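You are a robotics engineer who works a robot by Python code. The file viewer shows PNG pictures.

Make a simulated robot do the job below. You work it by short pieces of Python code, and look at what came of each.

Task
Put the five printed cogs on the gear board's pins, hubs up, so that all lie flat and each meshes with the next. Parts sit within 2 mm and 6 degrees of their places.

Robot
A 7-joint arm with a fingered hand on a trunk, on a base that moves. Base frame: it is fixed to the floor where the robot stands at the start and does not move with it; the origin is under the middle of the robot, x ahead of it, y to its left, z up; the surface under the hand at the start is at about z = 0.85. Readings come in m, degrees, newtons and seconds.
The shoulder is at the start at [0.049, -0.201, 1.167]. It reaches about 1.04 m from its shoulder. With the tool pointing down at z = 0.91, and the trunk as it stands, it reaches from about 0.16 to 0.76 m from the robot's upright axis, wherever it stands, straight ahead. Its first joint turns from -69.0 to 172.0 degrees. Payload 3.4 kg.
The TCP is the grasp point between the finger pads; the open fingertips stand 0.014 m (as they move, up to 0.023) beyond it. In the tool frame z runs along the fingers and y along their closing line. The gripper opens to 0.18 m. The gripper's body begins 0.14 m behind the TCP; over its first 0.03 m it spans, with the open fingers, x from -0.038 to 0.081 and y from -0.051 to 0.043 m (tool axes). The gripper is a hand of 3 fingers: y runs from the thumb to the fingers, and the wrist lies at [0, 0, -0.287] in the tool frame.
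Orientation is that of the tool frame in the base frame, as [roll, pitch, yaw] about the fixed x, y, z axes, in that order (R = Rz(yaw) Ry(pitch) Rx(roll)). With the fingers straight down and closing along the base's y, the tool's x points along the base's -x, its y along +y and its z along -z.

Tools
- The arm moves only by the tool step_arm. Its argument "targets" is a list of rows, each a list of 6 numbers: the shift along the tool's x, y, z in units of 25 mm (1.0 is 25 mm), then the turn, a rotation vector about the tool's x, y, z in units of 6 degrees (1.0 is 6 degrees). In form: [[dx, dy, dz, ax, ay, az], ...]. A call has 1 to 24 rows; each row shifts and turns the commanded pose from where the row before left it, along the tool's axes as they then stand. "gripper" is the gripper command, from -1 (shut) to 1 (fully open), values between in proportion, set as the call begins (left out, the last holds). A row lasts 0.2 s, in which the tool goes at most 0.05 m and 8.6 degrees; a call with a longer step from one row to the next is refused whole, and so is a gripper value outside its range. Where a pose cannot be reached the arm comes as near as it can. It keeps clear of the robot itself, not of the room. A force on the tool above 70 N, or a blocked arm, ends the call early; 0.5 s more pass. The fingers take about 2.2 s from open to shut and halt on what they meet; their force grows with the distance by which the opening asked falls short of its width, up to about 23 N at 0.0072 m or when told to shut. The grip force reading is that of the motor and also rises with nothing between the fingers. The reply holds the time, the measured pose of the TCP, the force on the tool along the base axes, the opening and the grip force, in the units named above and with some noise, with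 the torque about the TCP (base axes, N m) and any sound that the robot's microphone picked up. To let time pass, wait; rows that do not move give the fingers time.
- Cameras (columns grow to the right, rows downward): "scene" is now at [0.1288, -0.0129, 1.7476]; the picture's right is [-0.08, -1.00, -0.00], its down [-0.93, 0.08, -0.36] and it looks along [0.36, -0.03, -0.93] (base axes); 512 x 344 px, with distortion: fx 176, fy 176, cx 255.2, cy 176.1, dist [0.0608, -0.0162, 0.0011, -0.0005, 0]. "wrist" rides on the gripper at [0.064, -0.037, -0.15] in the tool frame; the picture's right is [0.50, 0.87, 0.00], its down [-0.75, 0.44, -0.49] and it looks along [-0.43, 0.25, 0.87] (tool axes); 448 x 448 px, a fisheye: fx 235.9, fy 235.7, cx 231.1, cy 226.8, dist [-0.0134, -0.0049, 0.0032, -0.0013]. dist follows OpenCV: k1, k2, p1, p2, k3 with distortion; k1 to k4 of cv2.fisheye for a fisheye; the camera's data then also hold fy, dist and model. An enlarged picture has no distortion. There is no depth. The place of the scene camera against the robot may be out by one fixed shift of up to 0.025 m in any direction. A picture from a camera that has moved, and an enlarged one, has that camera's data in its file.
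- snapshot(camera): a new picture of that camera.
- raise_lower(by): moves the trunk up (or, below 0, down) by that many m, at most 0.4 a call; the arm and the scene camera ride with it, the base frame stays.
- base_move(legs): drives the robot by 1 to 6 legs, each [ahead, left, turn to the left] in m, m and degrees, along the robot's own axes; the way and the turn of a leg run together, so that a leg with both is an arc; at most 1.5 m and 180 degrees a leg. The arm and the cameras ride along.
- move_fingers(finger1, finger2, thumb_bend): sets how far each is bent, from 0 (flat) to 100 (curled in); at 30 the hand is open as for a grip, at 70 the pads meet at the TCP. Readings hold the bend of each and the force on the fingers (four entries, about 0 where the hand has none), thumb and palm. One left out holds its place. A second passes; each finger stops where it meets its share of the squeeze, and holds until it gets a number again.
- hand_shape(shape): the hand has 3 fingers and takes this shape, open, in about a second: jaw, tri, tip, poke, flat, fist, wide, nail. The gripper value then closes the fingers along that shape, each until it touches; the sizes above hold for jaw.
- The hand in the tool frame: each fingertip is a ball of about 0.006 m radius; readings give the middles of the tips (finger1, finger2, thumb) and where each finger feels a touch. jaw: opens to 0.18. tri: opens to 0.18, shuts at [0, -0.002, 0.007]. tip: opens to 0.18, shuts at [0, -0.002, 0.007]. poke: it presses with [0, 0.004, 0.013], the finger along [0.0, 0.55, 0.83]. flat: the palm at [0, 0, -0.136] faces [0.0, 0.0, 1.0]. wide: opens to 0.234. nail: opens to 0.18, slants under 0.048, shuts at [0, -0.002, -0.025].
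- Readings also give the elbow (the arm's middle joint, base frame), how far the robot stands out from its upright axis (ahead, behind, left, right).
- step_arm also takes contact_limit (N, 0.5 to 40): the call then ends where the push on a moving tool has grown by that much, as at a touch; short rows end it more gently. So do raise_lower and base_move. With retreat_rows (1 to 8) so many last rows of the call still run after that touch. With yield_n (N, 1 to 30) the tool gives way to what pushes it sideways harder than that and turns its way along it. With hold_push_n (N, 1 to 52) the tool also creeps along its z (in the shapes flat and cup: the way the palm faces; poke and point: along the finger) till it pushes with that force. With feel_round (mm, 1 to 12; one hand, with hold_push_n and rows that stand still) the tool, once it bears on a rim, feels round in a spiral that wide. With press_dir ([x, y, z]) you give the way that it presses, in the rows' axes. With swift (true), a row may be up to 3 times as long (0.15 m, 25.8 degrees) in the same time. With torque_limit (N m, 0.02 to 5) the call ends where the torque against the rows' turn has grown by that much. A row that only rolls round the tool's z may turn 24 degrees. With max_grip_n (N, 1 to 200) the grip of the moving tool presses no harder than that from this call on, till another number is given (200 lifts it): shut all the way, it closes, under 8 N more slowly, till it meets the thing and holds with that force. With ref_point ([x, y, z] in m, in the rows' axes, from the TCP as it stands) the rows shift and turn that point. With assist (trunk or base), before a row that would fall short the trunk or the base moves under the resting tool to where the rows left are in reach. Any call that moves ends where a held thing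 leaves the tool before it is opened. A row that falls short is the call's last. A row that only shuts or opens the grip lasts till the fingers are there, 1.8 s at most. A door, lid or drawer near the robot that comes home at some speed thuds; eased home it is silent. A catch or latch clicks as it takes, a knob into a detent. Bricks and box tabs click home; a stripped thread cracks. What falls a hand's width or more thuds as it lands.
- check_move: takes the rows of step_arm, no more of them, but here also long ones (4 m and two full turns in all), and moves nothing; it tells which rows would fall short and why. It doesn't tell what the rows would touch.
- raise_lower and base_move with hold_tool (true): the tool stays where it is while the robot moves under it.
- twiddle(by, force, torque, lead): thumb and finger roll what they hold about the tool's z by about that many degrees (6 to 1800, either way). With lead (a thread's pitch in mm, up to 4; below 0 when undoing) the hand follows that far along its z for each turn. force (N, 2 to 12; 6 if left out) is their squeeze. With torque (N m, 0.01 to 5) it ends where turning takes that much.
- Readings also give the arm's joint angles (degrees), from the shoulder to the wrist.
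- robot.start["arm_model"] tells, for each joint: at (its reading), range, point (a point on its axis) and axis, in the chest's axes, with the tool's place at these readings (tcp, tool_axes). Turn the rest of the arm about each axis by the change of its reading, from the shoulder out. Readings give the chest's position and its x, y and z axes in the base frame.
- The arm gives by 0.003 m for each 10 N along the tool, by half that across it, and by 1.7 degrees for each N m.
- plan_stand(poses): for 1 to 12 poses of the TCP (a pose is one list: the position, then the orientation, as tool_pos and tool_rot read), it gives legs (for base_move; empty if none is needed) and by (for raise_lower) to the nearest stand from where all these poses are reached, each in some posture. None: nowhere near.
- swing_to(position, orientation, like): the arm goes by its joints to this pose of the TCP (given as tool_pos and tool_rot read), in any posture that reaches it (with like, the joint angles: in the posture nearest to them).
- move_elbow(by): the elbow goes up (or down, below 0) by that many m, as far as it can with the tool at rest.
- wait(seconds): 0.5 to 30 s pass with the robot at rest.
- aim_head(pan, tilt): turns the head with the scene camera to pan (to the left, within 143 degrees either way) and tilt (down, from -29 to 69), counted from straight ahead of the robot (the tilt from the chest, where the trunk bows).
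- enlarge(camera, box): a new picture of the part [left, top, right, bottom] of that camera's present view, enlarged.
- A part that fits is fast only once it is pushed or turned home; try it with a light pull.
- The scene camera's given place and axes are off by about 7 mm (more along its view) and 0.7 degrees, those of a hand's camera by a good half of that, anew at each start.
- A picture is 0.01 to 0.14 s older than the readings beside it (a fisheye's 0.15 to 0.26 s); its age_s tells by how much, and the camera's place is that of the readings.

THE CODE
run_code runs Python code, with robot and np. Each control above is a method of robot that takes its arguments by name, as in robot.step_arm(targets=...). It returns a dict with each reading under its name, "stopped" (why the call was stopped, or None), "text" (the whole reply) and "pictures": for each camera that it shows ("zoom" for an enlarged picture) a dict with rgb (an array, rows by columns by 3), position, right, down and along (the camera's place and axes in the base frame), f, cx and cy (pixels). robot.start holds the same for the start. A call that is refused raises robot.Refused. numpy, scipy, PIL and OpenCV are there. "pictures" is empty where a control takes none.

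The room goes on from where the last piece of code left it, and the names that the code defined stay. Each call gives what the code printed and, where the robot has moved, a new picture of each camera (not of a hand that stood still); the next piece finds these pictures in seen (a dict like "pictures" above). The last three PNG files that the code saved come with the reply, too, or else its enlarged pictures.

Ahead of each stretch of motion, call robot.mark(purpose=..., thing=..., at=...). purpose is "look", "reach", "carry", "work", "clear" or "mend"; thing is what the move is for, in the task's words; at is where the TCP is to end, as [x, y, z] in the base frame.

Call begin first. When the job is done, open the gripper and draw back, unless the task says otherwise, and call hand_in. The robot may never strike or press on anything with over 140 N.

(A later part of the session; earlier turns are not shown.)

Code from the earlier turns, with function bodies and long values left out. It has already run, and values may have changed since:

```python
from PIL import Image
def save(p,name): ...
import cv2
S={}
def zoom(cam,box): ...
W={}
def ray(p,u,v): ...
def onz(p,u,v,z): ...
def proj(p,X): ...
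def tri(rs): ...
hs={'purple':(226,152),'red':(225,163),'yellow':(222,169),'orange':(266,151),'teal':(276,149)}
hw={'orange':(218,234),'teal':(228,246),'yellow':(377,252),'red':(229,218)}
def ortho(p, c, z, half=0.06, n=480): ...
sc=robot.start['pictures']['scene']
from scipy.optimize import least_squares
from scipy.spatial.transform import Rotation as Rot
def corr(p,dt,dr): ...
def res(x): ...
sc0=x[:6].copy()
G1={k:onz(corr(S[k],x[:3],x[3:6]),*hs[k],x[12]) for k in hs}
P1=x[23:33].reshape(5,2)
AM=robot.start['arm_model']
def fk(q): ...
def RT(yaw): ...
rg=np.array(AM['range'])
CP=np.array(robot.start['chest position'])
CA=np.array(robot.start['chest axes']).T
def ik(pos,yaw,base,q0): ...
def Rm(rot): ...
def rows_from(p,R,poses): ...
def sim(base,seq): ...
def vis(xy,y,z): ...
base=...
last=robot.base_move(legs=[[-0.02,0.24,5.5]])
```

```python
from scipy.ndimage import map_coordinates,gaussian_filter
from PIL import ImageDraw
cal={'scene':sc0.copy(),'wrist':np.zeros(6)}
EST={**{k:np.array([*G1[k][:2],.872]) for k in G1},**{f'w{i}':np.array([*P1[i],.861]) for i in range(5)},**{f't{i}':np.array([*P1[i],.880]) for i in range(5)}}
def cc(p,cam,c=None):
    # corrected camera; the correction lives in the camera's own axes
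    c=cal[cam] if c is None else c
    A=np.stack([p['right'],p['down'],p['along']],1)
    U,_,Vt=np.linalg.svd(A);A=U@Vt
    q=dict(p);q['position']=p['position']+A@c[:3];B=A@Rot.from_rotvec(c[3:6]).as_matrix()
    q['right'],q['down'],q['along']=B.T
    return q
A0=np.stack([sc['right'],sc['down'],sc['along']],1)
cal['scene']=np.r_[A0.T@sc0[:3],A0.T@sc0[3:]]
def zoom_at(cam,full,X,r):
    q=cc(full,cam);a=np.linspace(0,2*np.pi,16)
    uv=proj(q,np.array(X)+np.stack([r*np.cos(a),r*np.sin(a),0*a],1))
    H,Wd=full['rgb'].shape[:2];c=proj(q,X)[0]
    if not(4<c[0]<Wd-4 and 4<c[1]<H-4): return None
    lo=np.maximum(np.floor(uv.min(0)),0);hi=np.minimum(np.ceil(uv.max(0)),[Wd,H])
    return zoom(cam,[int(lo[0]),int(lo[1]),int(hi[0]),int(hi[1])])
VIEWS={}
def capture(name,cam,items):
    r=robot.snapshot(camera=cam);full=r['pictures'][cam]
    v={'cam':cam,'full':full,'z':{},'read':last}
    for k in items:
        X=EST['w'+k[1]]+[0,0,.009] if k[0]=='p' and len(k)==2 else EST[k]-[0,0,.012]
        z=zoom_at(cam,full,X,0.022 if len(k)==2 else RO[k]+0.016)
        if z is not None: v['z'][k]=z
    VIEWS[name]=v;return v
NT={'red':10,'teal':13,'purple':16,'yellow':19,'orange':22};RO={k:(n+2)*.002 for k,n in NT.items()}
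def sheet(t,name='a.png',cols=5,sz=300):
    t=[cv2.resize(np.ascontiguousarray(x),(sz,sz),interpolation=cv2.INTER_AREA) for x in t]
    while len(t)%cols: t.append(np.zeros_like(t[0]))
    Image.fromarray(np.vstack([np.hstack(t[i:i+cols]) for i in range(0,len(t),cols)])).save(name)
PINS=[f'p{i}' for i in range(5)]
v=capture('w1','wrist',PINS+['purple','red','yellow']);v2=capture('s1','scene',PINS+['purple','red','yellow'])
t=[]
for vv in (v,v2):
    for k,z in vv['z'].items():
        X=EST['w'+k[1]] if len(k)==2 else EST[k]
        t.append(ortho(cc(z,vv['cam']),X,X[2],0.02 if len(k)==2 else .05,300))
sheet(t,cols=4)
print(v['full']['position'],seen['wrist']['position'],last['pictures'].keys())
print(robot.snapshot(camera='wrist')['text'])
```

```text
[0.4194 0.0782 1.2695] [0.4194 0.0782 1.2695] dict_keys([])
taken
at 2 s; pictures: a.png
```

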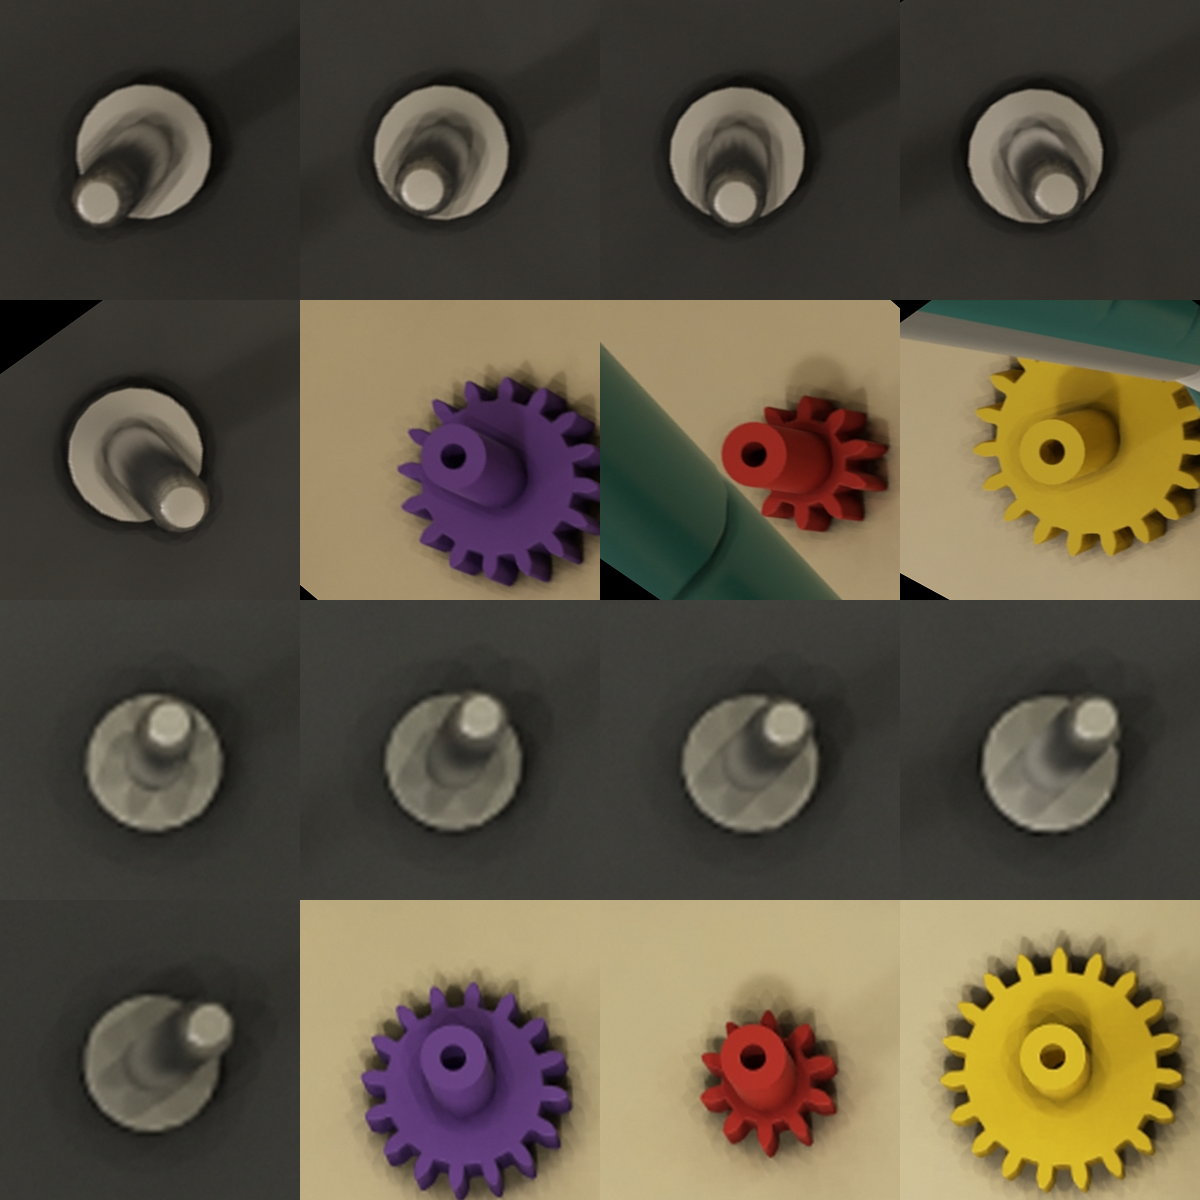

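```python
def fitcirc(p,X,r0,sign,search=0.004,rtol=0.12,mmpx=0.08,dbg=None):
    # circle of radius r0 in the plane z=X[2]; sign +1: bright inside
    half=r0*1.3+search+0.002;n=int(2*half*1000/mmpx);s=2*half/(n-1)
    im=ortho(p,X,X[2],half,n);g=gaussian_filter(im.astype(float).max(2),1.5)
    g=np.log(g+15)
    gy,gx=np.gradient(g);a=np.linspace(0,2*np.pi,72,endpoint=False);ca,sa=np.cos(a),np.sin(a);m=(n-1)/2
    best=(-1e9,)
    o=np.arange(-search/s,search/s+1,2.5);OI,OJ=np.meshgrid(o,o,indexing='ij')
    for r in r0/s*np.linspace(1-rtol,1+rtol,7):
        I=m+OI[...,None]+r*ca;J=m+OJ[...,None]+r*sa
        d=-sign*(map_coordinates(gy,[I,J],order=1)*ca+map_coordinates(gx,[I,J],order=1)*sa)
        sc_=(np.sign(d)*np.sqrt(np.abs(d))).mean(-1);k=np.unravel_index(sc_.argmax(),sc_.shape)
        if sc_[k]>best[0]: best=(sc_[k],m+OI[k],m+OJ[k],r)
    c=np.array(best[1:]);g2=gaussian_filter(im.astype(float).max(2),1.2)
    for it in range(2):
        rr=c[2]+np.linspace(-5,5,41)
        prof=map_coordinates(g2,[c[0]+rr[None]*ca[:,None],c[1]+rr[None]*sa[:,None]],order=3)
        d=-sign*np.gradient(prof,axis=1);k=d.argmax(1);w=d.max(1);ok=(k>0)&(k<40)&(w>0.35*np.percentile(w,75))
        if ok.sum()<12: return None
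        pi=c[0]+rr[k]*ca;pj=c[1]+rr[k]*sa
        f=least_squares(lambda c:(np.hypot(pi-c[0],pj-c[1])-c[2])[ok],c,loss='cauchy',f_scale=0.7);c=f.x
    inl=(np.abs(f.fun)<1.5).sum()/72
    if dbg is not None:
        im=im.copy();cv2.circle(im,(int(c[1]*16),int(c[0]*16)),int(c[2]*16),(0,255,0),1,cv2.LINE_AA,4);dbg.append(im)
    return np.array([X[0]-(c[0]-m)*s,X[1]-(c[1]-m)*s,X[2]]),c[2]*s,inl
OBS={}  # (view,feature) -> (zoom picture, pixel)
def measure(name,dbg=None,search=0.004,only=None,pr=True):
    v=VIEWS[name]
    for k,z in v['z'].items():
        q=cc(z,v['cam'])
        for f,r0,sg in ([('w'+k[1],.009,1),('t'+k[1],.0026,1)] if len(k)==2 else [(k,.0042,-1)]):
            if only and f not in only: continue
            r=fitcirc(q,EST[f],r0,sg,search,dbg=dbg)
            if r is None: print(name,f,'none');continue
            if r[2]>0.5: OBS[name,f]=(z,proj(q,r[0])[0])
            if pr: print(name,f,np.round((r[0]-EST[f])[:2]*1000,2),round(r[1]*1000,2),round(r[2],2))
VIEWS['w0']={'cam':'wrist','full':robot.start['pictures']['wrist'],'z':{**{k:W[k] for k in hw},**{p:W['board'] for p in PINS}}}
VIEWS['s0']={'cam':'scene','full':sc,'z':{**{k:S[k] for k in hs},**{p:S['board'] for p in PINS}}}
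dbg=[]
for n in ('w0','s0','w1','s1'): measure(n,dbg)
sheet(dbg,cols=10,sz=150)
```

```text
w0 orange [0.68 1.1 ] 4.22 0.89
w0 teal [-0.73  1.99] 4.23 0.97
w0 yellow [ 2.61 -3.52] 4.18 0.71
w0 red [ 2.12 -4.19] 4.15 0.51
w0 w0 [ 2.68 -2.37] 9.14 0.33
w0 t0 [1.66 0.9 ] 2.84 0.49
w0 w1 [ 2.38 -2.3 ] 9.14 0.43
w0 t1 [1.16 0.68] 2.8 0.43
w0 w2 [ 2.31 -1.42] 9.18 0.39
w0 t2 [1.07 0.98] 2.94 0.51
w0 w3 [ 2.   -1.19] 9.17 0.33
w0 t3 [0.95 0.87] 2.88 0.44
w0 w4 [ 2.11 -1.01] 9.19 0.35
w0 t4 [0.85 0.33] 2.8 0.53
s0 purple [-0.81 -0.9 ] 4.23 0.62
s0 red [-0.62 -0.98] 4.25 0.75
s0 yellow [-0.57 -1.05] 4.25 0.94
s0 orange [-0.73  0.37] 4.28 0.85
s0 teal [-0.69  0.76] 4.29 0.75
s0 w0 [-0.22 -0.48] 9.09 0.61
s0 t0 [0.46 0.3 ] 2.73 0.75
s0 w1 [-0.  -0.3] 9.05 0.57
s0 t1 [0.79 0.18] 2.74 0.72
s0 w2 [-0.23  0.1 ] 9.12 0.71
s0 t2 [0.32 0.34] 2.7 0.83
s0 w3 [-0.14  0.17] 9.11 0.53
s0 t3 [0.52 0.25] 2.63 0.78
s0 w4 [-0.11  0.04] 9.04 0.62
s0 t4 [ 0.43 -0.07] 2.63 0.79
w1 w0 [-0.24  0.86] 8.94 0.85
w1 t0 [-1.3   1.83] 2.63 0.94
w1 w1 [-0.37  1.18] 8.94 0.93
w1 t1 [-1.13  1.6 ] 2.63 1.0
w1 w2 [-0.58  1.71] 8.95 0.9
w1 t2 [-1.57  1.79] 2.63 0.97
w1 w3 [-0.83  1.9 ] 8.95 0.9
w1 t3 [-1.62  1.52] 2.63 0.89
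w1 w4 [-0.68  1.94] 8.94 0.85
w1 t4 [-1.76  0.98] 2.62 0.86
w1 purple [-2.15 -1.1 ] 4.22 0.86
w1 red [-1.5 -1.3] 4.21 0.74
w1 yellow [-0.68 -0.72] 4.23 0.97
s1 w0 [-1.67 -0.62] 9.0 0.75
s1 t0 [-1.12 -0.87] 2.71 0.61
s1 w1 [-1.63 -0.51] 9.0 0.67
s1 t1 [-0.68 -0.79] 2.79 0.61
s1 w2 [-1.85 -0.03] 8.99 0.61
s1 t2 [-1.17 -0.69] 2.66 0.65
s1 w3 [-1.9  -0.06] 9.01 0.69
s1 t3 [-1.01 -0.96] 2.62 0.78
s1 w4 [-1.79 -0.23] 9.0 0.71
s1 t4 [-1.15 -1.46] 2.72 0.6
s1 purple [-2.64 -1.09] 4.32 0.76
s1 red [-2.44 -1.03] 4.27 0.78
s1 yellow [-2.24 -0.92] 4.29 0.94
at 2 s; pictures: a.png
```

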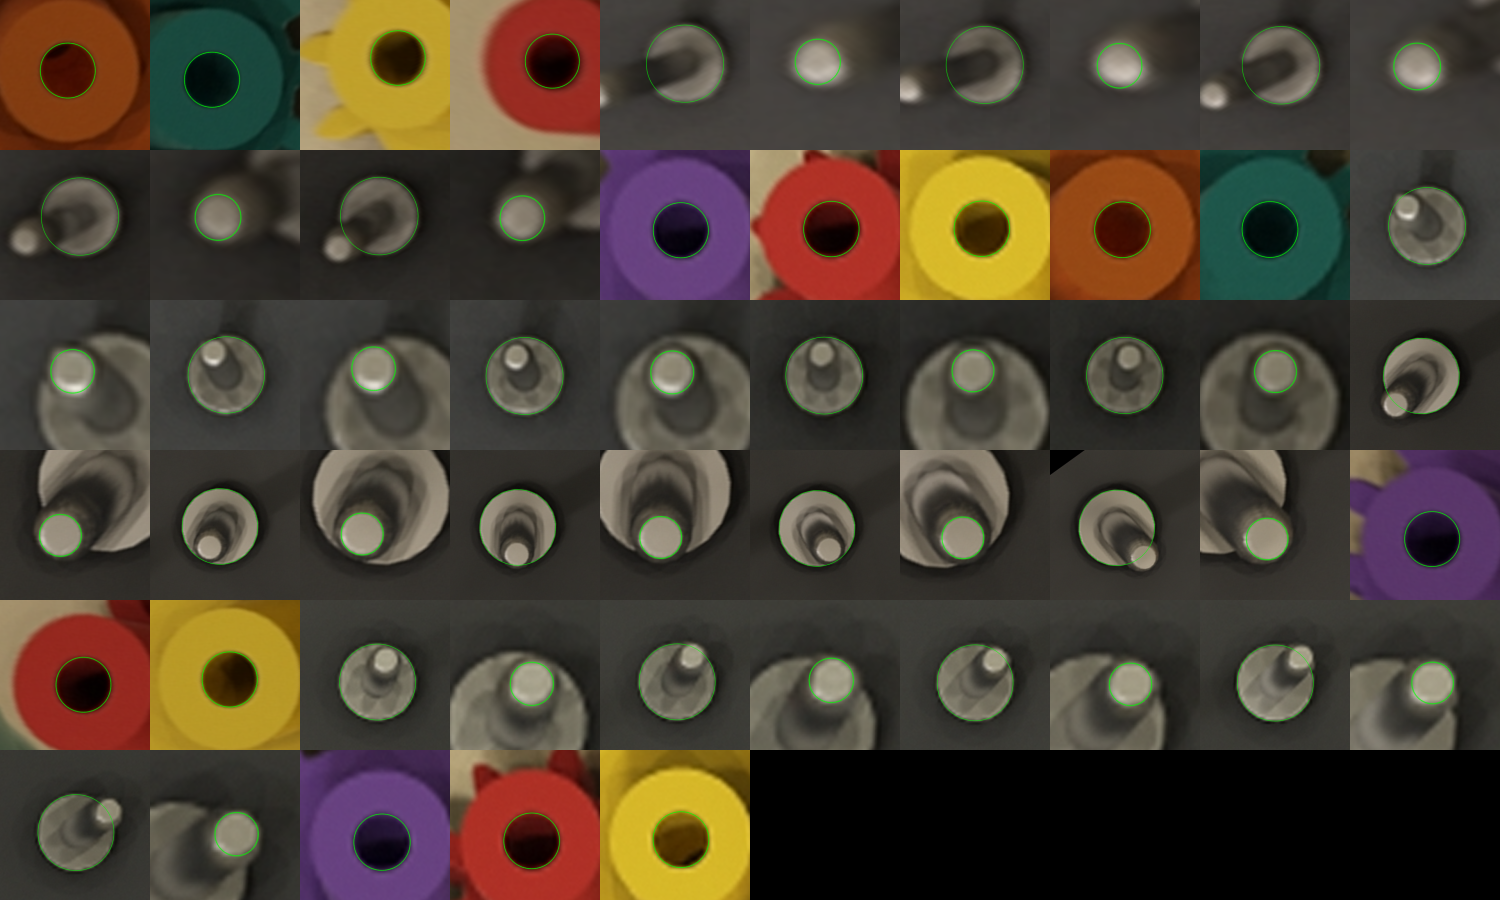

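```python
for k in PINS:
    for f,r0 in (('w'+k[1],.009),('t'+k[1],.0027)):
        q=cc(W['board'],'wrist');r=fitcirc(q,EST[f],r0,1);OBS['w0',f]=(W['board'],proj(q,r[0])[0])
COGS=list(NT)
def adjust(pr=True,sp=0.0003,sr=0.05):
    names=sorted({n for n,f in OBS});nv=len(names)
    def unpack(x):
        E={k:np.array([*x[18+2*j:20+2*j],x[15]]) for j,k in enumerate(COGS)}
        for i in range(5):
            E[f'w{i}']=np.array([*x[28+2*i:30+2*i],x[16]]);E[f't{i}']=np.array([*x[28+2*i:30+2*i],x[17]])
        return E
    def res(x,det=False):
        r=[*(x[0:3]/0.013),*(x[3:6]/np.radians(.5)),*(x[6:9]/0.003),*(x[9:12]/np.radians(.3)),*(x[12:14]/0.002),x[14]/np.radians(.15)]
        E=unpack(x);pv=x[38:].reshape(nv,6);r+=list((pv/np.r_[[sp]*3,[np.radians(sr)]*3]).ravel());D={}
        for (n,f),(z,uv) in OBS.items():
            cam=VIEWS[n]['cam'];c=(x[:6] if cam=='scene' else x[6:12])+pv[names.index(n)];X=E[f].copy()
            if n in('w0','s0'): X=X+[x[12]-x[14]*X[1],x[13]+x[14]*X[0],0]
            q=cc(z,cam,c);e=(onz(q,*uv,X[2])-X)[:2]
            sg=0.0002 if (cam=='scene' or n=='w0') else 0.0001
            r+=list(e/sg);D[n,f]=e*1000
        return D if det else np.array(r)
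    x0=np.r_[cal['scene'],cal['wrist'],0,0,0,EST['red'][2],EST['w0'][2],EST['t0'][2],np.ravel([EST[k][:2] for k in COGS]),np.ravel([EST[f'w{i}'][:2] for i in range(5)]),np.zeros(6*nv)]
    s=least_squares(res,x0,x_scale=0.001,loss='soft_l1',f_scale=2);x=s.x
    sd=np.sqrt(np.diag(np.linalg.inv(s.jac.T@s.jac)))
    cal['scene']=x[:6].copy();cal['wrist']=x[6:12].copy();EST.update(unpack(x))
    if pr:
        print('cost',round(s.cost,1),'n',len(s.fun),'scene',x[:3]*1e3,np.degrees(x[3:6]),'\nwrist',x[6:9]*1e3,np.degrees(x[9:12]),'sd',sd[6:9]*1e3,np.degrees(sd[9:12]),'\nbase',x[12:14]*1e3,np.degrees(x[14]),'z',x[15:18],sd[15:18])
        for j,k in enumerate(COGS): print(k,EST[k],sd[18+2*j:20+2*j]*1e3)
        for i in range(5): print(i,EST[f't{i}'],sd[28+2*i:30+2*i]*1e3)
        print(np.linalg.norm(np.diff(x[28:38].reshape(5,2),axis=0),axis=1)*1e3)
        for n,pv in zip(names,x[38:].reshape(nv,6)): print(n,np.round(pv[:3]*1e3,2),np.round(np.degrees(pv[3:]),3))
        print({k:np.round(e,2) for k,e in res(x,True).items() if np.abs(e).max()>.3})
adjust()
```

```text
cost 17.1 n 149 scene [-16.7955   1.586   15.408 ] [-0.02   -0.5755  0.3924] 
wrist [-0.696  -0.2644 -0.9587] [ 0.0329  0.1623 -0.1425] sd [2.9659 2.933  3.0133] [0.0677 0.1255 0.2045] 
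base [0.8814 0.0778] -0.06493717077185246 z [0.869  0.8574 0.88  ] [0.0043 0.0043 0.0042]
red [0.4871 0.4971 0.869 ] [3.6048 4.4122]
teal [ 0.4365 -0.3845  0.869 ] [3.5686 4.4881]
purple [0.5984 0.4573 0.869 ] [3.8722 4.2804]
yellow [0.3111 0.4025 0.869 ] [3.2761 3.892 ]
orange [ 0.3292 -0.2568  0.869 ] [3.2725 3.8212]
0 [0.3    0.1823 0.88  ] [3.028  3.1158]
1 [0.333  0.1194 0.88  ] [2.9808 3.0145]
2 [0.3079 0.0799 0.88  ] [2.9886 2.9965]
3 [0.3316 0.0259 0.88  ] [2.9812 3.0058]
4 [ 0.2979 -0.0365  0.88  ] [3.0308 3.0942]
[70.9741 46.8244 58.9356 70.9891]
s0 [0.15 0.   0.13] [-0.005  0.052  0.014]
s1 [-0.16  0.   -0.12] [ 0.005 -0.06  -0.011]
w0 [ 0.16  0.14 -0.2 ] [ 0.04  -0.011 -0.031]
w1 [-0.17 -0.15  0.19] [-0.039  0.015  0.027]
{('w0', 't1'): array([-0.36, -0.15])}
at 2 s; pictures: none, as the robot has not moved
```

```python
t=[]
for n,k in (('s1','yellow'),('w1','purple'),('w0','orange')):
    q=cc(VIEWS[n]['z'][k],VIEWS[n]['cam'])
    for z in (0.849,0.839):
        im=ortho(q,EST[k],z,0.05,500).copy()
        for r in (RO[k],RO[k]-.004,RO[k]-.009,.011): cv2.circle(im,(int(249.5*16),int(249.5*16)),int(r/.0002004*16),(0,255,0),1,cv2.LINE_AA,4)
        t.append(im)
sheet([t[i] for i in (0,2,4,1,3,5)],cols=3,sz=500)
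```

```text
at 2 s; pictures: a.png
```

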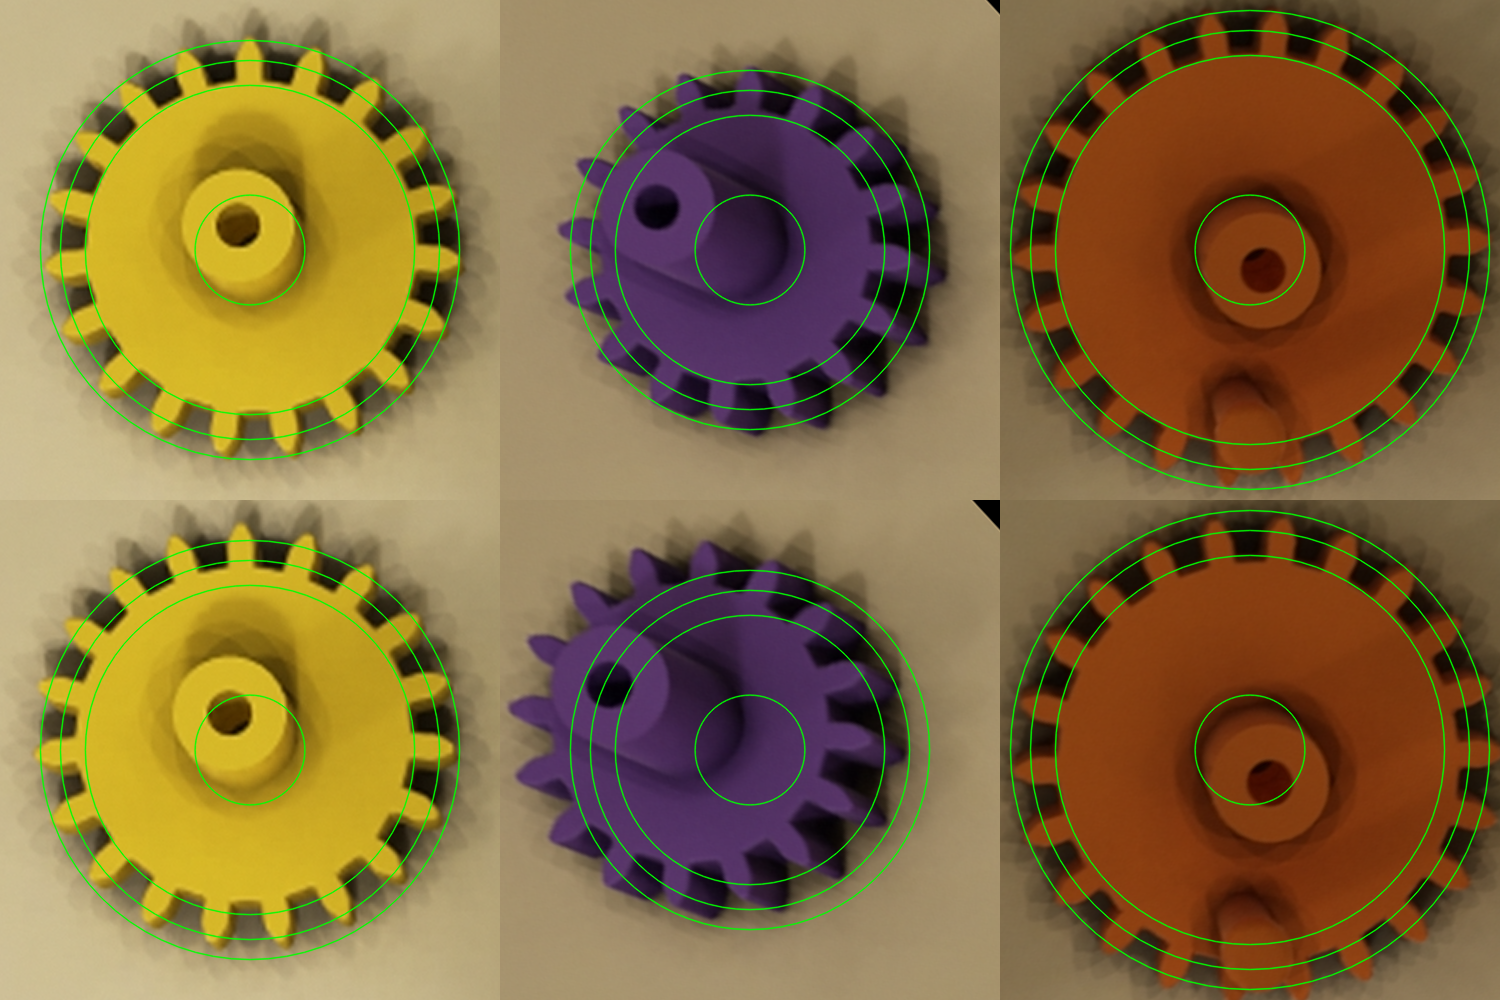

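```python
from scipy.optimize import minimize
def outline(N,ph=0.):
    rp=N*.002;pr=np.array([[-5,2.45],[-2.5,2.5],[0,2.3],[2,1.65],[3.9,.6]])*1e-3;pts=[]
    for i in range(N):
        a=ph+2*np.pi*i/N;Rz=np.array([[np.cos(a),-np.sin(a)],[np.sin(a),np.cos(a)]])
        t=np.array([[rp+r,-w] for r,w in pr]+[[rp+r,w] for r,w in pr[::-1]]);t[[0,-1],0]=np.sqrt((rp-.005)**2-t[0,1]**2)
        pts.append(t@Rz.T)
    return np.vstack(pts)
def edgepts(N):
    o=outline(N);o2=np.roll(o,-1,0);Pn=[];Nn=[]
    for a,b in zip(o,o2):
        L=np.linalg.norm(b-a);n=max(1,int(round(L/.0008)));t=(b-a)/L
        for s in (np.arange(n)+.5)/n: Pn.append(a+(b-a)*s);Nn.append([t[1],-t[0]])
    return np.array(Pn),np.array(Nn)
def fitgear(q,k,c,z,dbg=None,search=0.003,mask=None):
    N=NT[k];half=RO[k]+search+.004;n=int(2*half/.00015);s=2*half/(n-1);m=(n-1)/2
    im=ortho(q,c,z,half,n);L=np.stack([gaussian_filter(np.log(im[...,j].astype(float)+20),2) for j in range(3)])
    Pn,Nn=edgepts(N)
    def samp(Q): 
        return np.stack([map_coordinates(L[j],[m-Q[:,0]/s,m-Q[:,1]/s],order=1) for j in range(3)],1)
    a=np.linspace(0,2*np.pi,200);ring=np.stack([np.cos(a),np.sin(a)],1)*(N*.002-.0065);col=np.median(samp(ring),0)
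    Dm=np.sqrt(((L-col[:,None,None])**2).sum(0));Dm=np.minimum(Dm,0.6)
    def score(x,d=.0005):
        Rz=np.array([[np.cos(x[2]),-np.sin(x[2])],[np.sin(x[2]),np.cos(x[2])]]);Q=Pn@Rz.T*(x[3] if len(x)>3 else 1)+x[:2];M=Nn@Rz.T
        f=lambda Q:map_coordinates(Dm,[m-Q[:,0]/s,m-Q[:,1]/s],order=1)
        return -(f(Q+d*M)-f(Q-d*M)).mean()
    o=np.arange(-search,search+1e-6,.001)
    best=min((score(np.array([a,b,p]),.001),a,b,p) for a in o for b in o for p in np.arange(12)*2*np.pi/N/12)
    sc_=np.array([1e-3,1e-3,.03,.01]);x0=np.r_[best[1:],1]
    r=minimize(lambda u:score(x0+u*sc_),np.zeros(4),method='Nelder-Mead',options={'initial_simplex':np.vstack([np.zeros(4),np.eye(4)*.5]),'xatol':.005,'fatol':1e-6});x=x0+r.x*sc_
    if dbg is not None:
        im=im.copy();Q=outline(N,x[2])*x[3]+x[:2];cv2.polylines(im,[np.int32(np.stack([m-Q[:,1]/s,m-Q[:,0]/s],1)*16)],True,(0,255,0),1,cv2.LINE_AA,4);dbg.append(im)
    return np.array([c[0]+x[0],c[1]+x[1],z]),np.degrees(x[2])%(360/N),x[3],-r.fun
dbg=[];PH={}
for n in ('s0','s1','w0','w1'):
    for k in COGS:
        if k in VIEWS[n]['z']:
            q=cc(VIEWS[n]['z'][k],VIEWS[n]['cam']);h=onz(q,*OBS[n,k][1],EST[k][2])
            c,ph,scl,sco=fitgear(q,k,h,h[2]-.017,dbg)
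            dv=(c-q['position']);dv=dv[:2]/-dv[2]
            print(n,k,np.round((c-h)[:2]*1e3,2),'hub h',round(17-((c-h)[:2]@dv)/(dv@dv)*1e3,2),'phase',round(ph,2),round(scl,3),round(sco,3));PH.setdefault(k,[]).append(ph)
sheet(dbg,cols=5,sz=300)
```

```text
s0 red [-0.52  0.15] hub h 17.26 phase 35.2 1.025 0.16
s0 teal [ 0.   -0.02] hub h 16.97 phase 26.14 0.996 0.356
s0 purple [-0.15  0.44] hub h 16.72 phase 17.4 0.999 0.419
s0 yellow [-0.14  0.29] hub h 16.58 phase 0.71 0.995 0.429
s0 orange [0. 0.] hub h 17.0 phase 10.43 0.999 0.4
s1 red [-0.51  0.06] hub h 17.77 phase 35.03 1.038 0.153
s1 purple [-0.02  0.24] hub h 16.88 phase 17.39 0.997 0.423
s1 yellow [-0.21  0.19] hub h 17.23 phase 0.78 0.994 0.422
w0 red [-0.95  0.11] hub h 16.98 phase 34.46 1.008 0.161
w0 teal [-0.12  0.01] hub h 17.03 phase 26.01 1.003 0.334
w0 yellow [-0.42  0.87] hub h 16.37 phase 0.64 0.994 0.402
w0 orange [-0.15  0.06] hub h 16.63 phase 10.38 0.997 0.389
w1 red [-0.47  0.31] hub h 16.77 phase 35.05 1.017 0.211
w1 purple [-0.13  0.44] hub h 16.65 phase 17.44 0.994 0.398
w1 yellow [-0.31  0.45] hub h 16.36 phase 0.78 0.992 0.297
at 2 s; pictures: a.png
```

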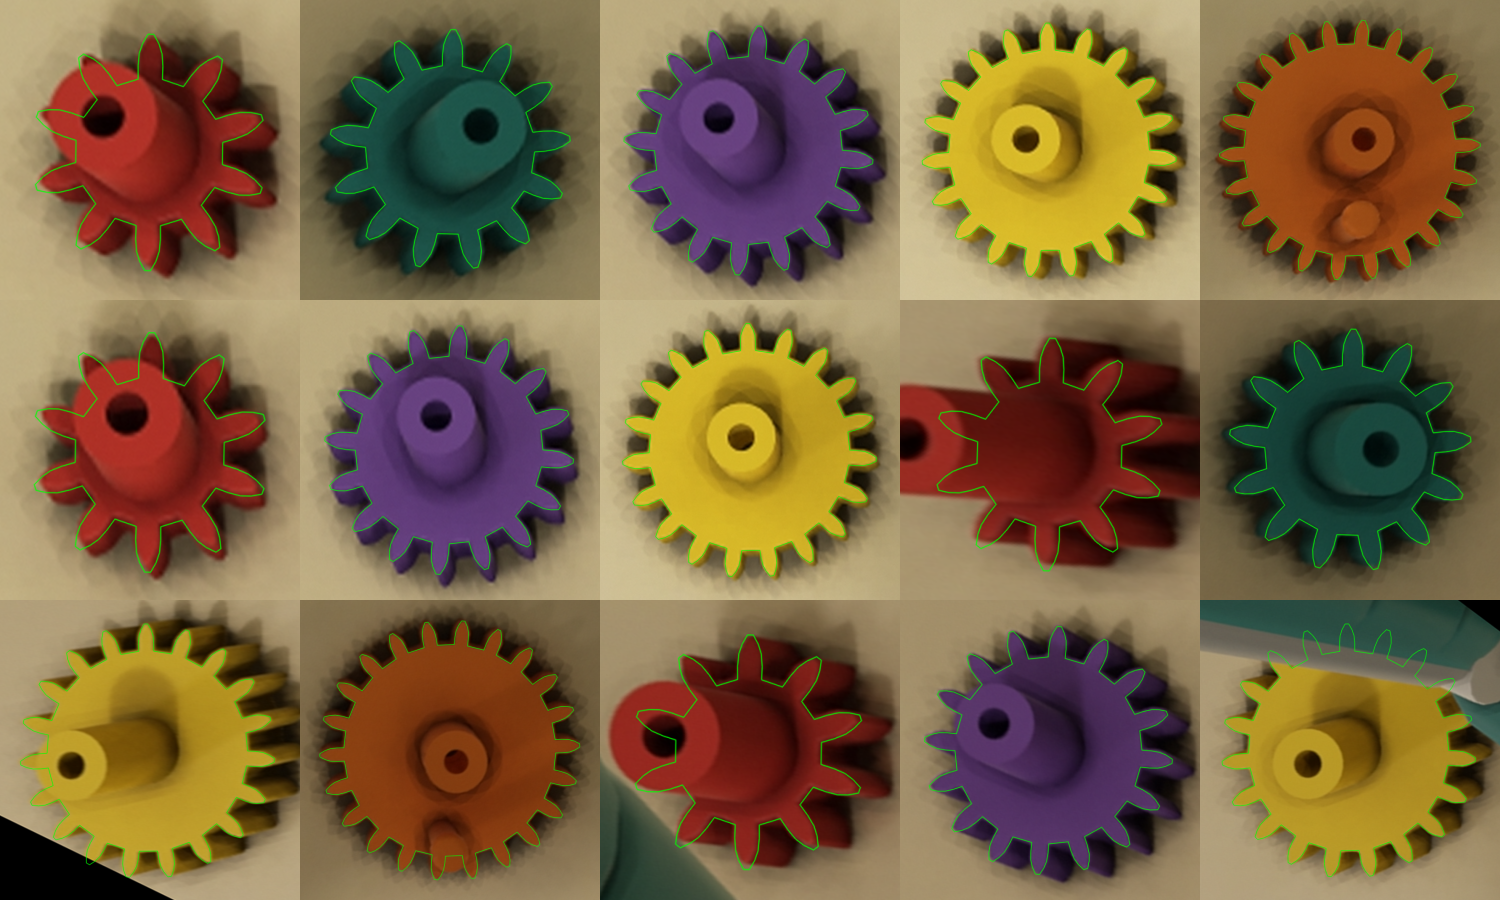

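```python
PH={'red':35.1,'teal':26.1,'purple':17.4,'yellow':0.75,'orange':10.4}
from scipy.spatial.transform import Slerp
def curve(pts,rad=0.04):
    pts=[np.array(p,float) for p in pts];out=[pts[0]]
    for i in range(1,len(pts)-1):
        a,b,c=pts[i-1],pts[i],pts[i+1];r=rad[i-1] if np.ndim(rad) else rad
        la,lc=np.linalg.norm(a-b),np.linalg.norm(c-b)
        p0=b+(a-b)/la*min(r,la*(0.5 if i>1 else 0.9));p1=b+(c-b)/lc*min(r,lc*(0.5 if i<len(pts)-2 else 0.9))
        for t in np.linspace(0,1,15): out.append((1-t)**2*p0+2*t*(1-t)*b+t*t*p1)
    out.append(pts[-1]);return np.array(out)
def plan(p0,R0,way,R1,vmax=0.042,rad=0.04,turn=(0,1),nmin=2,ramp=2.5):
    C=curve([p0]+list(way),rad);s=np.r_[0,np.cumsum(np.linalg.norm(np.diff(C,axis=0),axis=1))]
    sl=Slerp([0,1],Rot.from_matrix([R0,R1]))
    for n in range(nmin,25):
        k=np.arange(n)+.5;w=np.minimum(1,np.minimum(k,n-k)/ramp);u=np.cumsum(w)/w.sum()
        if w.max()/w.sum()*s[-1]>vmax and n<24: continue
        poses=[(np.array([np.interp(x*s[-1],s,C[:,j]) for j in range(3)]),sl(float(np.clip((x-turn[0])/(turn[1]-turn[0]),0,1))).as_matrix()) for x in u]
        rows=rows_from(p0,R0,poses)
        if max(np.linalg.norm(r[3:]) for r in rows)*6<7.5: break
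    return rows
LOG=[]
def show(r):
    print({k:r[k] for k in ('stopped','time_s','tool_pos','tool_rot','wrist_force','torque','opening','grasp_force','finger forces','fingertips','joint angles')})
def step(rows,**kw):
    global last
    last=robot.step_arm(targets=rows,**kw);LOG.append(last);show(last);return last
def gv(op): return op/0.09-1
def camtool(r):
    R=Rm(r['tool_rot']);p=r['pictures']['wrist']
    return R.T@(p['position']-r['tool_pos']),R.T@np.stack([p['right'],p['down'],p['along']],1)
tgt=np.array([*EST['purple'][:2],0.925])
rows=plan(last['tool_pos'],Rm(last['tool_rot']),[tgt+[0,0,.06],tgt],RT(225),rad=0.06)
print(len(rows),robot.check_move(targets=rows)['text'])
robot.mark(purpose='reach',thing='purple cog',at=tgt.tolist())
r=step(rows,gripper=gv(0.046));print(tgt,r['text']);print(camtool(r),camtool(robot.start))
```

```text
13 every row is in reach
fingertips at the last pose, as now bent (base frame): [[0.504, 0.433, 0.918], [0.621, 0.55, 0.918], [0.664, 0.39, 0.919]]
{'stopped': None, 'time_s': 6.2, 'tool_pos': [0.5971, 0.4564, 0.9262], 'tool_rot': [-180.0, -0.3, -134.8], 'wrist_force': [-0.1, 0.0, -0.6], 'torque': [-0.04, -0.01, 0.05], 'opening': 0.0454, 'grasp_force': 0.1, 'finger forces': [0.1, 0.0, 0.0, 0.0, 0.0, 0.0], 'fingertips': [[0.0247, 0.0142, 0.0072], [-0.0255, 0.0147, 0.0072], [-0.0002, -0.0291, 0.0071]], 'joint angles': [101.6, -6.7, -95.5, 40.2, -81.4, 90.8, 97.2]}
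[0.5984 0.4573 0.925 ] time_s: 6.2
tool_pos: [0.5971, 0.4564, 0.9262]
tool_rot: [-180.0, -0.3, -134.8]
wrist_force: [-0.1, 0.0, -0.6]
torque: [-0.04, -0.01, 0.05]
opening: 0.0454
grasp_force: 0.1
shape: jaw
bend: [60.0, 60.0, 60.0]
finger forces: [0.1, 0.0, 0.0, 0.0, 0.0, 0.0]
fingertips: [[0.0247, 0.0142, 0.0072], [-0.0255, 0.0147, 0.0072], [-0.0002, -0.0291, 0.0071]]
joint angles: [101.6, -6.7, -95.5, 40.2, -81.4, 90.8, 97.2]
elbow: [0.4021, 0.1589, 1.2055]
joints allow a turn about the tool's z of: [70.0, -270.0]
trunk travel left (down, up): [-0.275, 0.267]
robot x, y, heading: [-0.0304, 0.2386, 5.8]
stands out: [0.744, 0.274, 0.258, 0.268]
chest position: [0.0014, 0.2387, 1.1708]
chest axes: [[0.9903, 0.0988, -0.0975], [-0.0992, 0.9951, 0.0011], [0.0971, 0.0086, 0.9952]]
head pan, tilt: [-4.6, 68.8]
Traceback (most recent call last):
  File "code15", line 36, in <module>
    r=step(rows,gripper=gv(0.046));print(tgt,r['text']);print(camtool(r),camtool(robot.start))
                                                              ~~~~~~~^^^
  File "code15", line 30, in camtool
    R=Rm(r['tool_rot']);p=r['pictures']['wrist']
                          ~~~~~~~~~~~~~^^^^^^^^^
KeyError: 'wrist'
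at 6 s; pictures: scene, wrist
```

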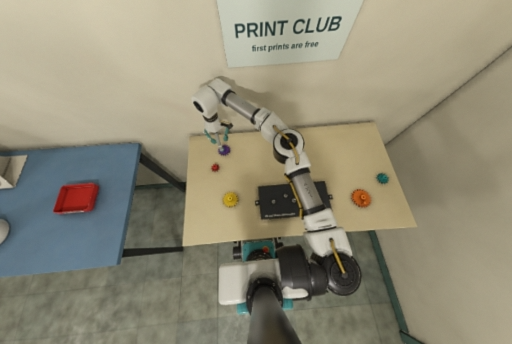

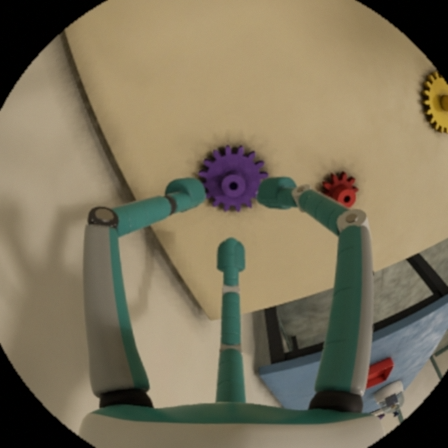

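```python
v=capture('w2','wrist',['purple','red','yellow']);v2=capture('s2','scene',PINS+['teal','orange','red','yellow'])
def camtool(r,p):
    R=Rm(r['tool_rot'])
    return R.T@(p['position']-r['tool_pos']),R.T@np.stack([p['right'],p['down'],p['along']],1)
for n,r in (('w0',robot.start),('w1',VIEWS['w1']['read']),('w2',last)): print(n,camtool(r,VIEWS[n]['full']))
dbg=[];measure('w2',dbg,search=0.006);measure('s2',dbg);sheet(dbg,cols=9,sz=150)
FZ=zoom('wrist',[160,140,305,285]);Image.fromarray(FZ['rgb']).resize((1120,1120),Image.BICUBIC).save('b.png')
FT=[zoom('wrist',b) for b in ([165,170,215,220],[207,228,257,278],[250,168,300,218])]
sheet([f['rgb'] for f in FT],'c.png',3,448)
```

```text
w0 (array([ 0.0638, -0.0351, -0.1503]), array([[ 0.4979, -0.7552, -0.4264],
       [ 0.8673,  0.4337,  0.2447],
       [ 0.0002, -0.4915,  0.8708]]))
w1 (array([ 0.0654, -0.037 , -0.15  ]), array([[ 0.5009, -0.7528, -0.4271],
       [ 0.8655,  0.4371,  0.2447],
       [ 0.0024, -0.4924,  0.8704]]))
w2 (array([ 0.0655, -0.0351, -0.1517]), array([[ 0.4992, -0.7534, -0.428 ],
       [ 0.8665,  0.4348,  0.2454],
       [ 0.0012, -0.4934,  0.8699]]))
w2 purple [-5.62 -0.28] 4.36 1.0
w2 red [-6.91  0.49] 4.37 1.0
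w2 yellow [4.35 5.54] 3.93 0.22
s2 w0 [ 0.04 -1.37] 9.06 0.72
s2 t0 [-0.09 -1.26] 2.72 0.76
s2 w1 [-0.03 -1.28] 9.03 0.67
s2 t1 [-0.14 -1.24] 2.63 0.6
s2 w2 [-0.04 -1.26] 9.03 0.81
s2 t2 [-0.03 -1.35] 2.67 0.69
s2 w3 [-3.52  3.39] 9.72 0.33
s2 t3 [-1.41  0.3 ] 2.32 0.49
s2 w4 [-2.79  0.81] 10.08 0.32
s2 t4 [-3.39 -3.69] 2.24 0.4
s2 teal [-0.9  -0.23] 4.3 0.76
s2 orange [-0.74 -0.53] 4.29 0.88
s2 red [-0.05 -1.32] 4.3 0.72
s2 yellow [ 0.02 -1.17] 4.3 0.85
at 6 s; pictures: a.png, b.png, c.png
```

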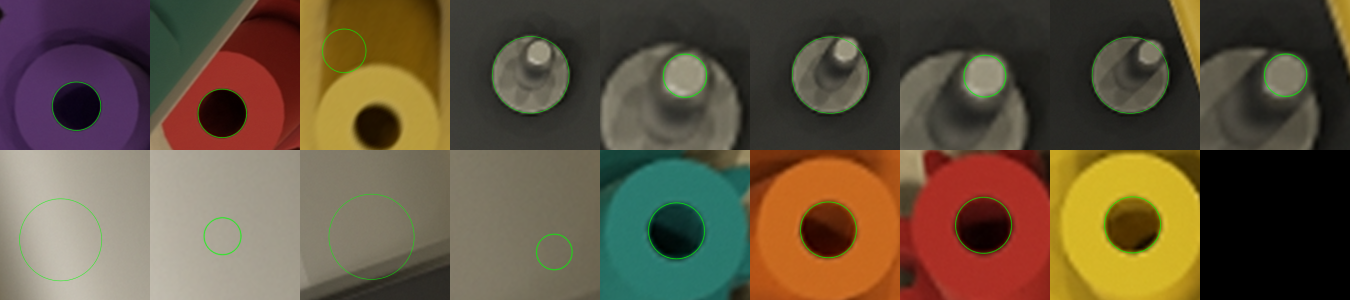

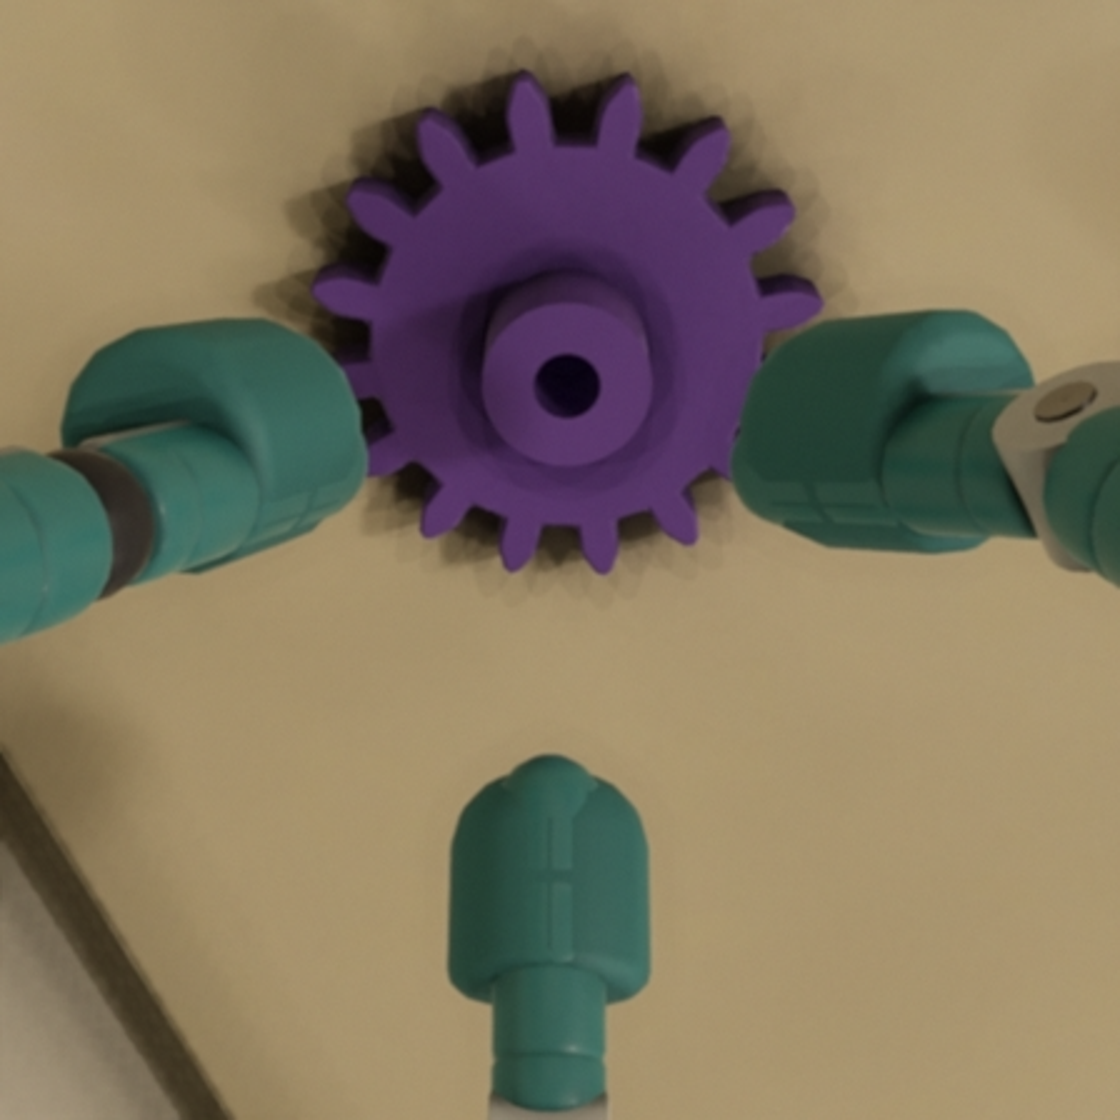

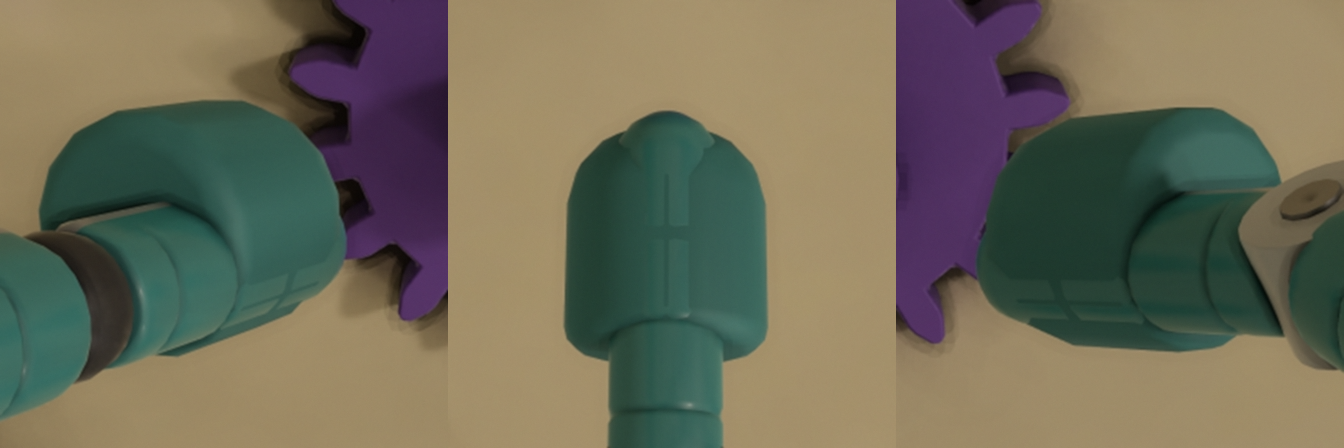

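```python
adjust(pr=False);measure('w2',only=['yellow'],search=.008);adjust()
cr,sr_=np.cos(np.radians(30)),.5;tl=np.radians(29.5)
MR=np.array([[.5,cr,0],[-cr*np.cos(tl),.5*np.cos(tl),-np.sin(tl)],[-cr*np.sin(tl),.5*np.sin(tl),np.cos(tl)]]).T
MP=np.array([0.0641,-0.037,-0.15]);print(MR)
def toolof(p):
    A=np.stack([p['right'],p['down'],p['along']],1);U,_,Vt=np.linalg.svd(A);R=U@Vt@MR.T
    return p['position']-R@MP,R
for n in('w0','w1','w2'):
    p,R=toolof(VIEWS[n]['full']);print(n,p,Rot.from_matrix(R).as_euler('xyz',degrees=True))
def balls(f,tips,c=None):
    p,R=toolof(f);q=cc(f,'wrist',c);im=f['rgb'].copy()
    for t in tips:
        X=p+R@np.array(t);d=X-q['position'];d/=np.linalg.norm(d);e1=np.cross(d,[1,0,0]);e1/=np.linalg.norm(e1);e2=np.cross(d,e1)
        a=np.linspace(0,2*np.pi,40);uv=proj(q,X+.006*(np.outer(np.cos(a),e1)+np.outer(np.sin(a),e2)))
        cv2.polylines(im,[np.int32(uv*16)],True,(255,255,0),1,cv2.LINE_AA,4)
    return im
sheet([balls(f,last['fingertips']) for f in FT],'c.png',3,448)
```

```text
w2 yellow [-0.84  0.21] 4.16 0.58
cost 27.5 n 187 scene [-13.304    5.66    20.2184] [-0.0031 -0.5608  0.1933] 
wrist [ 1.1448 -4.5972 -3.7714] [ 0.0663  0.2305 -0.3317] sd [1.5725 2.6814 3.4656] [0.0542 0.1168 0.1955] 
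base [ 0.0782 -2.5084] -0.07151925317507814 z [0.8745 0.8634 0.8857] [0.0039 0.004  0.0039]
red [0.4793 0.4895 0.8745] [1.3643 1.7896]
teal [ 0.4323 -0.3803  0.8745] [3.4039 2.5434]
purple [0.5893 0.4505 0.8745] [1.6156 2.1567]
yellow [0.3061 0.3957 0.8745] [1.0393 1.2829]
orange [ 0.326  -0.2547  0.8745] [2.8851 2.1116]
0 [0.2959 0.1784 0.8857] [1.4279 1.4046]
1 [0.3286 0.1165 0.8857] [1.6388 1.5521]
2 [0.304  0.0774 0.8857] [1.7341 1.5446]
3 [0.3275 0.0243 0.8857] [1.9232 1.6697]
4 [ 0.2945 -0.0375  0.8857] [2.1031 1.6891]
[69.9961 46.1926 58.1235 70.054 ]
s0 [ 0.38 -0.02  0.16] [-0.006  0.037  0.039]
s1 [-0.06  0.   -0.02] [ 0.002 -0.024 -0.008]
s2 [-0.3   0.02 -0.13] [ 0.004 -0.016 -0.028]
w0 [ 0.43  0.3  -0.19] [ 0.038  0.002 -0.002]
w1 [-0.33 -0.23  0.07] [-0.027  0.019  0.04 ]
w2 [-0.05 -0.09  0.08] [-0.008 -0.014 -0.048]
{('w0', 't1'): array([-0.36, -0.19])}
[[ 0.5    -0.7538 -0.4265]
 [ 0.866   0.4352  0.2462]
 [ 0.     -0.4924  0.8704]]
w0 [ 0.4972 -0.1653  1.1184] [-179.9626   -0.0429  179.9611]
w1 [0.4794 0.1214 1.1194] [-179.9763   -0.0385 -174.2401]
w2 [0.595  0.4568 0.9279] [-179.9711   -0.2139 -134.8529]
at 6 s; pictures: c.png
```

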